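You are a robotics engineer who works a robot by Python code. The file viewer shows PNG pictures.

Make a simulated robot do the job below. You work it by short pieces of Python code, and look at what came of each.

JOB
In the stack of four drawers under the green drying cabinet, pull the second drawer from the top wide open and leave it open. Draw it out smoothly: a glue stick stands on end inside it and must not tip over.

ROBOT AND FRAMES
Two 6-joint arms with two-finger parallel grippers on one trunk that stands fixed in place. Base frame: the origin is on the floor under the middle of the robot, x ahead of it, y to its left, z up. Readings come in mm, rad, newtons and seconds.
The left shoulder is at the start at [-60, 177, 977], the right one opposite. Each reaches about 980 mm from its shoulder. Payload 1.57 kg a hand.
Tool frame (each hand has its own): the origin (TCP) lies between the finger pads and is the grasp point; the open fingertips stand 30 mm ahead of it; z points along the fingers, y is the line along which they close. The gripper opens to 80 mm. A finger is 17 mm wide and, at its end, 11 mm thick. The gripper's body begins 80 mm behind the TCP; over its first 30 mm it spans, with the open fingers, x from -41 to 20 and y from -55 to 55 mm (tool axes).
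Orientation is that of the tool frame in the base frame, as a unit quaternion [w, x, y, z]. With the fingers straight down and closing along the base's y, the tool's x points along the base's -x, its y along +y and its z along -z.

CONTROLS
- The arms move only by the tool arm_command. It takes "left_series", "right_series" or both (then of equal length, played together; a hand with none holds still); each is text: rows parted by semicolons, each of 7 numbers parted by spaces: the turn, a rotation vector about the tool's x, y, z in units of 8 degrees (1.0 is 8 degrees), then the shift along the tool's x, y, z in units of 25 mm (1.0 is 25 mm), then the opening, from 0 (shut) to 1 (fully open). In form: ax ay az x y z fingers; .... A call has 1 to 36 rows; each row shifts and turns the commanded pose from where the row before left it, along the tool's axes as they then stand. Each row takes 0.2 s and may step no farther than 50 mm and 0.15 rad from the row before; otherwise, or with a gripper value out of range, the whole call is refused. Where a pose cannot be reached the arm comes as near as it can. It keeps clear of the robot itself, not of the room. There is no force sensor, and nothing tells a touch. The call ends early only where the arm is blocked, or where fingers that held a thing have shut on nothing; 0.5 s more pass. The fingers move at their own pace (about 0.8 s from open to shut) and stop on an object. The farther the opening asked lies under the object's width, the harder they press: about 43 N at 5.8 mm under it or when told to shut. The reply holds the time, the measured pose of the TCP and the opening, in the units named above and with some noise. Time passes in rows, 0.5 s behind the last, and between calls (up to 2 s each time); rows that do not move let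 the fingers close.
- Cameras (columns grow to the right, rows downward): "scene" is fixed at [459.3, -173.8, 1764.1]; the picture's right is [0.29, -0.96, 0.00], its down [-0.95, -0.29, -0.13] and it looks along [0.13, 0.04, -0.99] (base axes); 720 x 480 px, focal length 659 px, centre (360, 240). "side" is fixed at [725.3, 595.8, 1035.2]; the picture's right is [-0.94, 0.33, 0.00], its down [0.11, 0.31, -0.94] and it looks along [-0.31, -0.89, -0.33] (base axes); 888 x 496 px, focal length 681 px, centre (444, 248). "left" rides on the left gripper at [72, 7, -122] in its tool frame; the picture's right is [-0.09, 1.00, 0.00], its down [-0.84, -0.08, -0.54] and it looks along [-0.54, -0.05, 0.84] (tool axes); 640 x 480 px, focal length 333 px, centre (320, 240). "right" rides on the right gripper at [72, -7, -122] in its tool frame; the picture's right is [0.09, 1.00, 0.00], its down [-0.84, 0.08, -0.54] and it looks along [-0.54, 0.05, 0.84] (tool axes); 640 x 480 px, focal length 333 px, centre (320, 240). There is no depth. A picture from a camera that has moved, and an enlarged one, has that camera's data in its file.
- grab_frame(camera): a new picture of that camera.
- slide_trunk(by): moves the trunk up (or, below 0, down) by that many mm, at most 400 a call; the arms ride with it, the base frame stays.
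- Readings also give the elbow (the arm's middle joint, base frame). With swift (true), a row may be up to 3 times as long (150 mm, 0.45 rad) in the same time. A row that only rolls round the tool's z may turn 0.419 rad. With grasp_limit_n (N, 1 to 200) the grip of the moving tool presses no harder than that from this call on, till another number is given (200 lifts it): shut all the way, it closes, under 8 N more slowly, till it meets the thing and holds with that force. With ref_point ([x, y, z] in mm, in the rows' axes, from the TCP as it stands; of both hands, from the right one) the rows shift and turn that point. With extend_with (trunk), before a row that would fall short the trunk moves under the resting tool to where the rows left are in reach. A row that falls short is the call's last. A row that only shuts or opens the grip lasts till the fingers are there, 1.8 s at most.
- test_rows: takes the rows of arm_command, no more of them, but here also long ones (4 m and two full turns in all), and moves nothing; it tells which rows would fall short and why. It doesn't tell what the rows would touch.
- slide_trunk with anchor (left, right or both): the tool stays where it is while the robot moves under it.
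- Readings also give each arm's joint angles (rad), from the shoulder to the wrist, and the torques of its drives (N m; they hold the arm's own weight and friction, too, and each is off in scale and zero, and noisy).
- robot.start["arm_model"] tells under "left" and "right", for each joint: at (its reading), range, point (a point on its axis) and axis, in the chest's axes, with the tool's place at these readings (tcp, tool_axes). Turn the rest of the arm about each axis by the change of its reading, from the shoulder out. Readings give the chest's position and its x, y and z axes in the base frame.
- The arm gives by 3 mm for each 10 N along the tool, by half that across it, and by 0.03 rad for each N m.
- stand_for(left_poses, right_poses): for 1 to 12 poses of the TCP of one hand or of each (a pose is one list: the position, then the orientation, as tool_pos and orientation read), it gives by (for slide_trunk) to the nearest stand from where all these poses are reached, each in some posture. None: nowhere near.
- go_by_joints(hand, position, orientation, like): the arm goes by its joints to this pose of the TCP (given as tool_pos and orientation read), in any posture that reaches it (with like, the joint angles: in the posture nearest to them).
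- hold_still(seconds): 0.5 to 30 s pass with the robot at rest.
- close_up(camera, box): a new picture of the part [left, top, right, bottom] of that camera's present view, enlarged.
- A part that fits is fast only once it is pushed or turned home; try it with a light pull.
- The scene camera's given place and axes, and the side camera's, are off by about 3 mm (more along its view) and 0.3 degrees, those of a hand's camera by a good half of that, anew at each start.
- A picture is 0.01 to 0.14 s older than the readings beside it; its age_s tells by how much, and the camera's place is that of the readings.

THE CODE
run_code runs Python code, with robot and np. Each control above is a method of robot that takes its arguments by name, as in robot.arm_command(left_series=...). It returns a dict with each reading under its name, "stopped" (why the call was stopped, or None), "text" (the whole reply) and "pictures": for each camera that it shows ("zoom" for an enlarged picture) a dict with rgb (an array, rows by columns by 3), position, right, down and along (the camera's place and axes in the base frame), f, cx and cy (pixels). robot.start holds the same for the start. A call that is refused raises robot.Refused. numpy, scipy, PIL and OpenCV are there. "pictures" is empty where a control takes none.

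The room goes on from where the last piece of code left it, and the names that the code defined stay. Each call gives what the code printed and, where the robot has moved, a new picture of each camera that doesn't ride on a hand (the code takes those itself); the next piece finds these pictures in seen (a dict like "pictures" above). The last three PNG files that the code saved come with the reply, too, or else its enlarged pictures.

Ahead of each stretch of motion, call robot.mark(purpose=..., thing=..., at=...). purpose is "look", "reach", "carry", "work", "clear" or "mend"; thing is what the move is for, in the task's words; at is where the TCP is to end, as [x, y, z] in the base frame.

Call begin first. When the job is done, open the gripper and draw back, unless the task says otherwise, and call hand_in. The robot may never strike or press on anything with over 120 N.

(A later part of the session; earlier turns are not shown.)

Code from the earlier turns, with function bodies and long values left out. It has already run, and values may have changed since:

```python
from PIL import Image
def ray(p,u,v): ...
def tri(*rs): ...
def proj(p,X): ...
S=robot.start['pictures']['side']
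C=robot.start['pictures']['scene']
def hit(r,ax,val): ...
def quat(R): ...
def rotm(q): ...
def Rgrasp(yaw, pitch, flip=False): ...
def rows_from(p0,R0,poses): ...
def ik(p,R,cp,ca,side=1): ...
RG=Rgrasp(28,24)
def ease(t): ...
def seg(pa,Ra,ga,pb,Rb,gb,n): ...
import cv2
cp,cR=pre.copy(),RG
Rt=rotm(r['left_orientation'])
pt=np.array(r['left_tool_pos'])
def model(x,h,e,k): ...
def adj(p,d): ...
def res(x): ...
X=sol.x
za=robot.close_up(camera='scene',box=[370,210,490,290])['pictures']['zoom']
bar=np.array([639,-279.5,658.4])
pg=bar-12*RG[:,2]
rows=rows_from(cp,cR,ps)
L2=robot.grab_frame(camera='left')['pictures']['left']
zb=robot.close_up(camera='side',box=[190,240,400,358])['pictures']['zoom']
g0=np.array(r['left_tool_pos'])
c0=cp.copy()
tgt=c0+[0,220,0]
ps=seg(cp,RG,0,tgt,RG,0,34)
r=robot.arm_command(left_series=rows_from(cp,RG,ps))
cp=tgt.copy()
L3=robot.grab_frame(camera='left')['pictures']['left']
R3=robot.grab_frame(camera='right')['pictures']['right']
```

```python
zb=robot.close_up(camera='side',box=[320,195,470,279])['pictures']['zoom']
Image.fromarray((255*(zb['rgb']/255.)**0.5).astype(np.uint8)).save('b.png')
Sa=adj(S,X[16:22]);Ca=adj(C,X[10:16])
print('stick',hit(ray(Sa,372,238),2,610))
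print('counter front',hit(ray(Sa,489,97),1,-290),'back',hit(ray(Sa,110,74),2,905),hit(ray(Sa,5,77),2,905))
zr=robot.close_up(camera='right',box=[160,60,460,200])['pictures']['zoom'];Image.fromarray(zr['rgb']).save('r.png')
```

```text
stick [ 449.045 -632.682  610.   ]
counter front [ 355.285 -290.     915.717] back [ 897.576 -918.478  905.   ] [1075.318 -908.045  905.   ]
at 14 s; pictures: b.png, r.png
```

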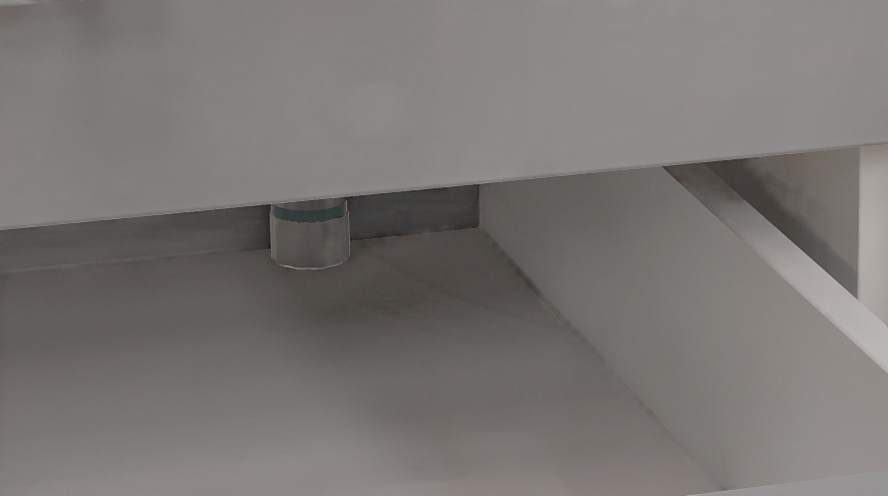

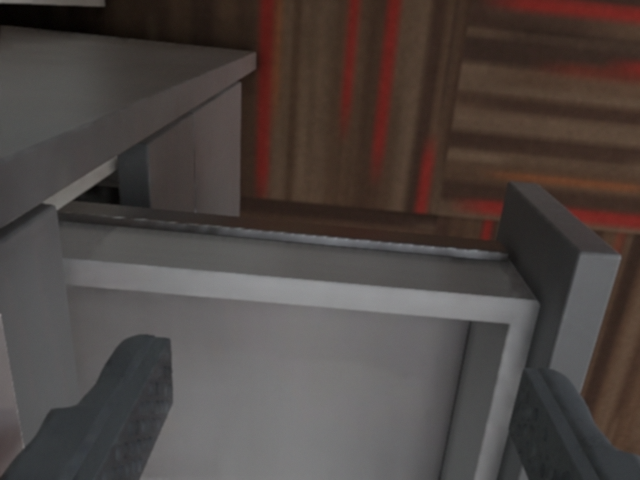

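```python
zba=adj(zb,X[16:22])
zc=robot.close_up(camera='scene',box=[280,320,430,420])['pictures']['zoom'];Image.fromarray(zc['rgb']).save('a.png')
Ra=adj(zr,X[28:34])
print('floor front corner',tri(ray(Ra,470,322),ray(Ca,322,358)))
for xx in (385,390,395,400): print(hit(ray(zba,480,228),0,xx),hit(ray(zba,722,488),0,xx),hit(ray(zba,888,372),0,xx))
print(hit(ray(Ra,510,323),2,700),hit(ray(Ra,68,286),2,700))
```

```text
floor front corner (array([ 400.481, -138.247,  676.485]), [5.7, 5.7])
[ 385.    -653.405  605.801] [ 385.    -400.014  608.645] [ 385.    -273.862  688.004]
[ 390.    -635.063  612.099] [ 390.    -385.4    614.902] [ 390.    -261.104  693.093]
[ 395.    -616.721  618.397] [ 395.    -370.786  621.158] [ 395.    -248.346  698.182]
[ 400.    -598.378  624.696] [ 400.    -356.172  627.415] [ 400.    -235.589  703.271]
[ 393.039 -130.363  700.   ] [ 394.377 -330.501  700.   ]
at 14 s; pictures: a.png
```

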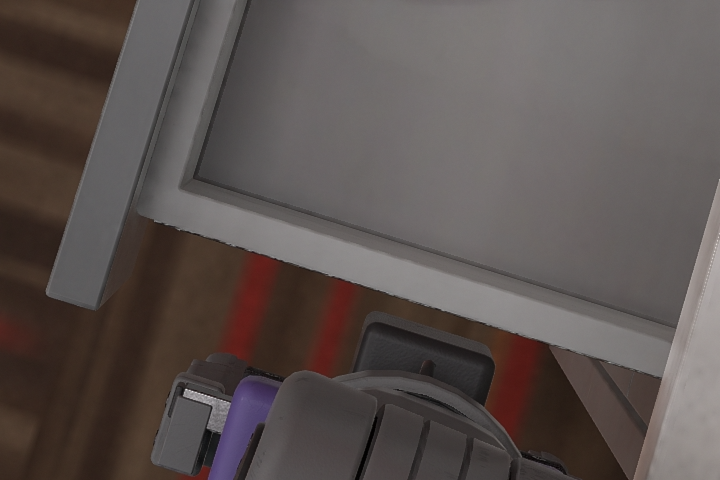

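```python
def pull(to,n,**kw):
    global cp,r
    tgt=c0+[0,to,0]
    robot.mark(purpose='work',thing='second drawer from the top',at=[float(v) for v in tgt])
    r=robot.arm_command(left_series=rows_from(cp,RG,seg(cp,RG,0,tgt,RG,0,n)),**kw)
    cp=tgt.copy()
    d=np.array(r['left_tool_pos'])-g0
    print(to,r['stopped'],d,r['left_gripper_width'],r['left_joint torques'],r['left_orientation'])
    return d
pull(360,24,grasp_limit_n=22)
L4=robot.grab_frame(camera='left')['pictures']['left'];Image.fromarray(L4['rgb']).save('l.png')
R4=robot.grab_frame(camera='right')['pictures']['right'];Image.fromarray(R4['rgb']).save('r.png')
```

```text
360 None [ -0.6 358.2  -0.3] 11.7 [4.71, -21.34, 0.15, -5.96, 0.0, -1.74, 0.29] [0.2, -0.13, 0.814, -0.53]
at 19 s; pictures: scene, side, l.png, r.png
```

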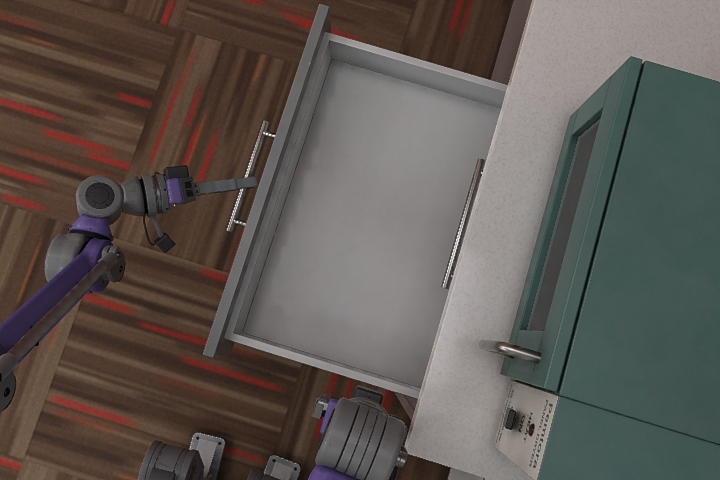

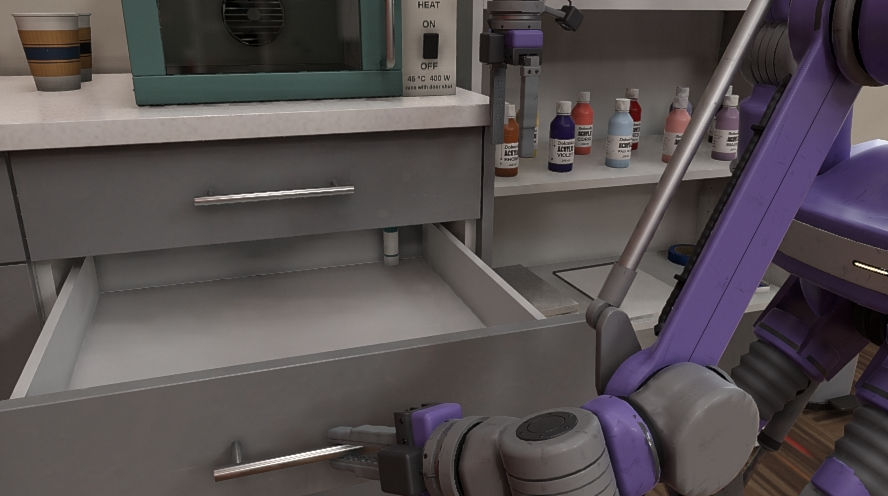

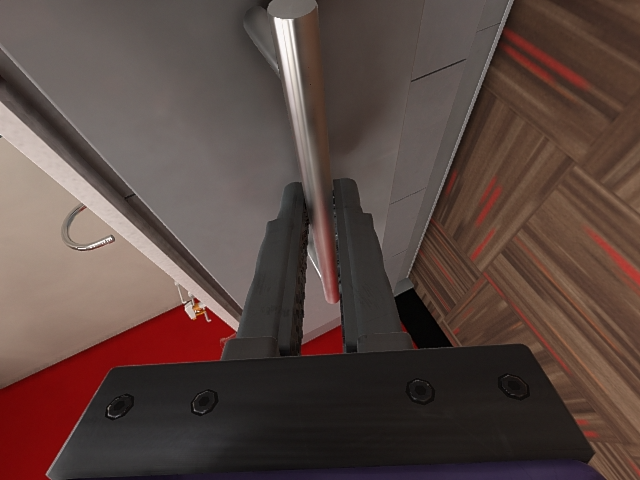

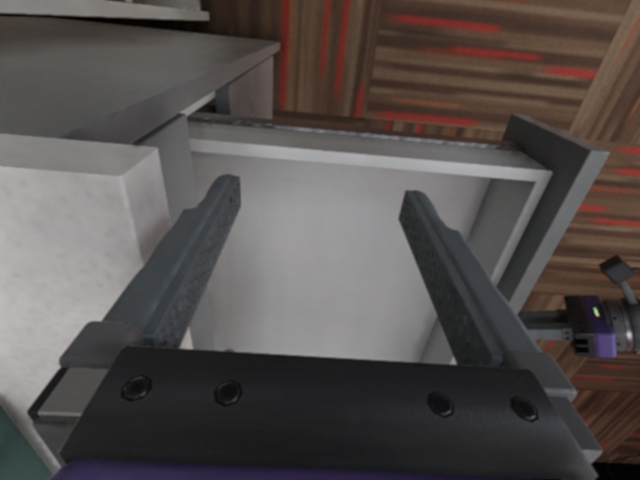

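```python
def slip():
    Ln=robot.grab_frame(camera='left')['pictures']['left']
    a=cv2.cvtColor(L4['rgb'],cv2.COLOR_RGB2GRAY);b=cv2.cvtColor(Ln['rgb'],cv2.COLOR_RGB2GRAY)
    return float(np.corrcoef(a[0:70,235:330].ravel(),b[0:70,235:330].ravel())[0,1]),Ln
for to in range(378,490,18):
    d=pull(to,4)
    c,Ln=slip();print('   handle match',round(c,3))
    if r['stopped'] or to-d[1]>3.5 or r['left_joint torques'][0]>8.5 or c<0.93: break
Image.fromarray(Ln['rgb']).save('l.png')
```

```text
378 None [  0.1 375.2  -0.1] 11.7 [4.45, -22.53, 0.54, -6.69, 0.75, -1.41, 0.28] [0.2, -0.13, 0.814, -0.53]
   handle match 1.0
396 None [ -0.5 395.3   1.4] 11.7 [4.08, -22.56, -0.08, -6.82, 0.4, -1.87, 0.24] [0.2, -0.13, 0.814, -0.53]
   handle match 0.997
414 None [ -0.3 412.8   0. ] 11.7 [3.87, -21.99, 0.46, -6.52, 0.64, -1.71, 0.14] [0.2, -0.13, 0.814, -0.53]
   handle match 0.997
432 None [ -1.3 431.5  -0.2] 11.7 [3.95, -21.27, 0.43, -6.08, -0.42, -1.79, 0.3] [0.199, -0.13, 0.813, -0.531]
   handle match 0.991
450 None [  0.  448.7   0.3] 11.7 [4.67, -23.82, 0.53, -6.43, 0.95, -1.33, 0.21] [0.199, -0.131, 0.814, -0.53]
   handle match 0.994
468 None [ -0.4 465.1   0.1] 11.7 [4.2, -23.11, 0.31, -6.22, 0.41, -1.37, 0.24] [0.199, -0.13, 0.814, -0.531]
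   handle match 0.994
486 None [ -0.1 475.5   0.4] 11.7 [13.11, -22.03, 0.69, -7.66, -0.54, -2.98, 0.21] [0.199, -0.131, 0.813, -0.531]
   handle match 0.984
at 27 s; pictures: scene, side, l.png
```

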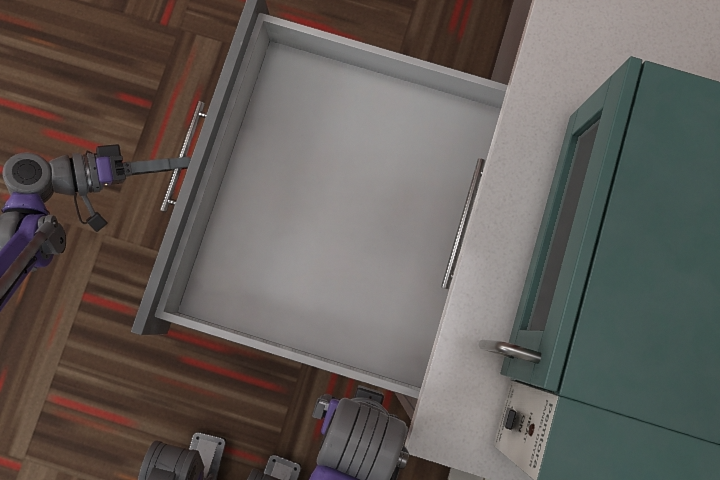

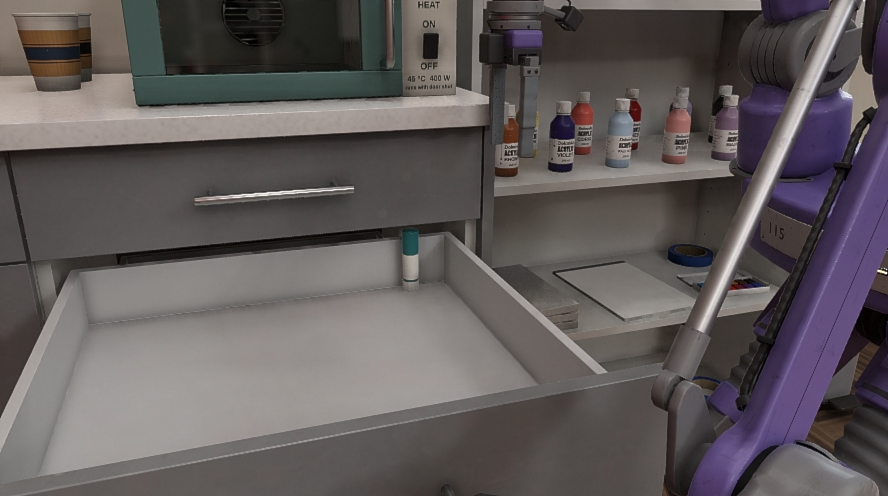

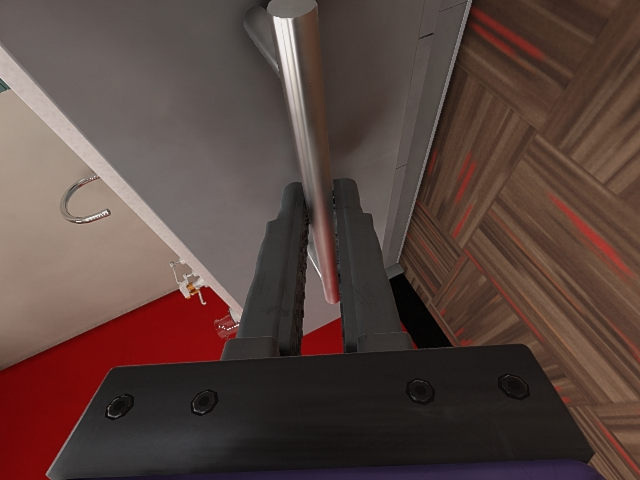

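```python
p1=c0+[0,478,0]
end=p1-100*RG[:,2]
ps=[(c0+[0,482,0],RG,0),(p1,RG,0),(p1,RG,0.42)]
mv=seg(p1,RG,0.42,end,RG,0.42,8)
ps+=[(p,R,[0.42,0.42,0.5,0.65,0.8,0.95,1,1][k]) for k,(p,R,g) in enumerate(mv)]
rows=rows_from(cp,RG,ps)
t=robot.test_rows(left_series=rows)['text'];print(t)
if 'every row' in t:
    robot.mark(purpose='clear',thing='handle of the second drawer from the top',at=[float(v) for v in end])
    r=robot.arm_command(left_series=rows);cp=end.copy();print(r['text'])
    zb=robot.close_up(camera='side',box=[320,205,500,305])['pictures']['zoom'];Image.fromarray(zb['rgb']).save('b.png')
    za=robot.close_up(camera='scene',box=[60,80,300,240])['pictures']['zoom']
    im=za['rgb'].copy()
    for e in (-1,1):
        u=proj(adj(za,X[10:16]),model(X,1,e,'e')+[0,475,0]);cv2.circle(im,(int(u[0]),int(u[1])),3,(0,255,0),-1)
    Image.fromarray(im).save('a.png')
```

```text
every row is in reach
time_s: 29.5
left_tool_pos: [587.1, 286.0, 698.3]
left_orientation: [0.204, -0.135, 0.812, -0.529]
left_gripper_width: 80.0
left_joint angles: [0.469, 1.215, 0.0, 2.398, 1.285, 1.47, -0.312]
left_joint torques: [2.14, -23.51, 0.46, -4.92, 1.1, 0.1, 0.15]
left_elbow: [241.9, 319.0, 1050.0]
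right_tool_pos: [357.2, -209.7, 888.4]
right_orientation: [0.0, -0.001, 1.0, 0.001]
right_gripper_width: 80.3
right_joint angles: [0.086, 0.038, 0.0, 2.061, 0.014, 1.417, -0.086]
right_joint torques: [0.76, -15.53, -0.39, -7.06, 0.06, 0.05, -0.01]
right_elbow: [8.7, -178.5, 1313.9]
left joints allow a turn about the tool's z of: [2.618, -3.316]
trunk travel left (down, up): [-261.0, 67.0]
chest position: [-89.1, -0.5, 981.5]
chest axes: [[0.9882, 0.0, -0.1532], [0.0, 1.0, 0.0], [0.1532, 0.0, 0.9882]]
at 30 s; pictures: scene, side, b.png, a.png
```

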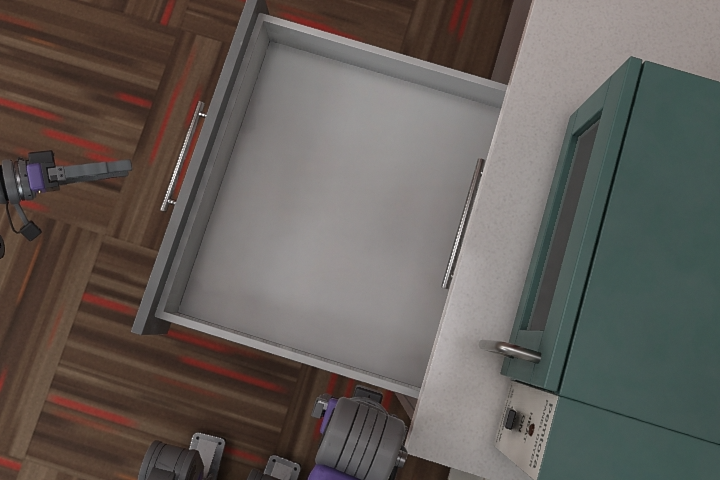

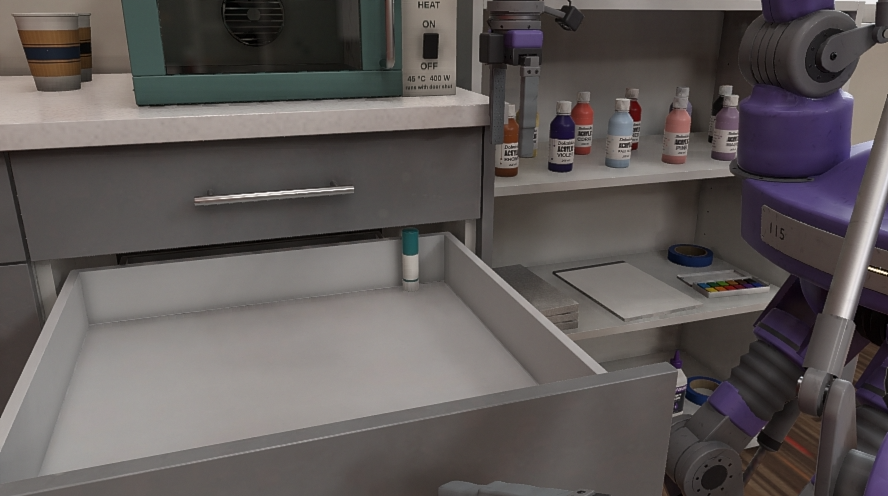

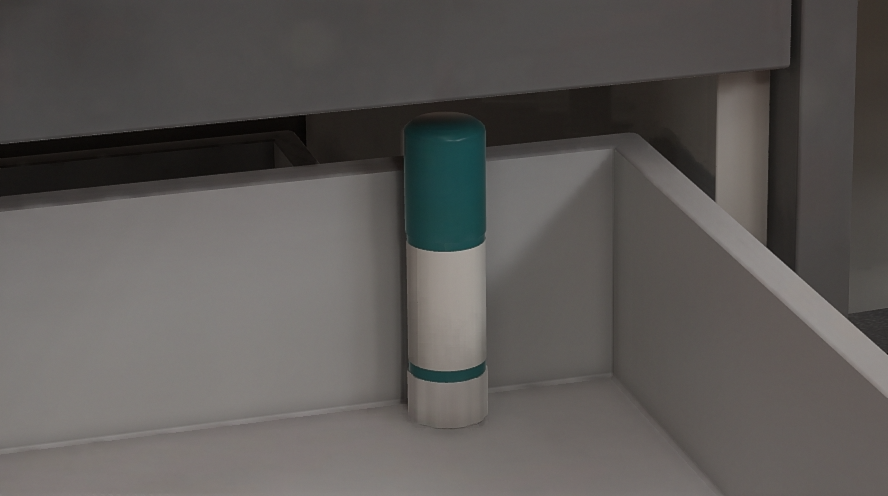

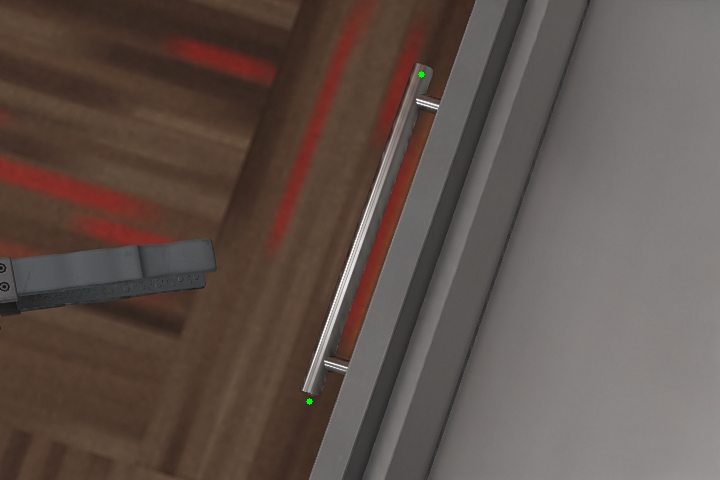

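Request:
hand_in()

```text
Handed in.
```

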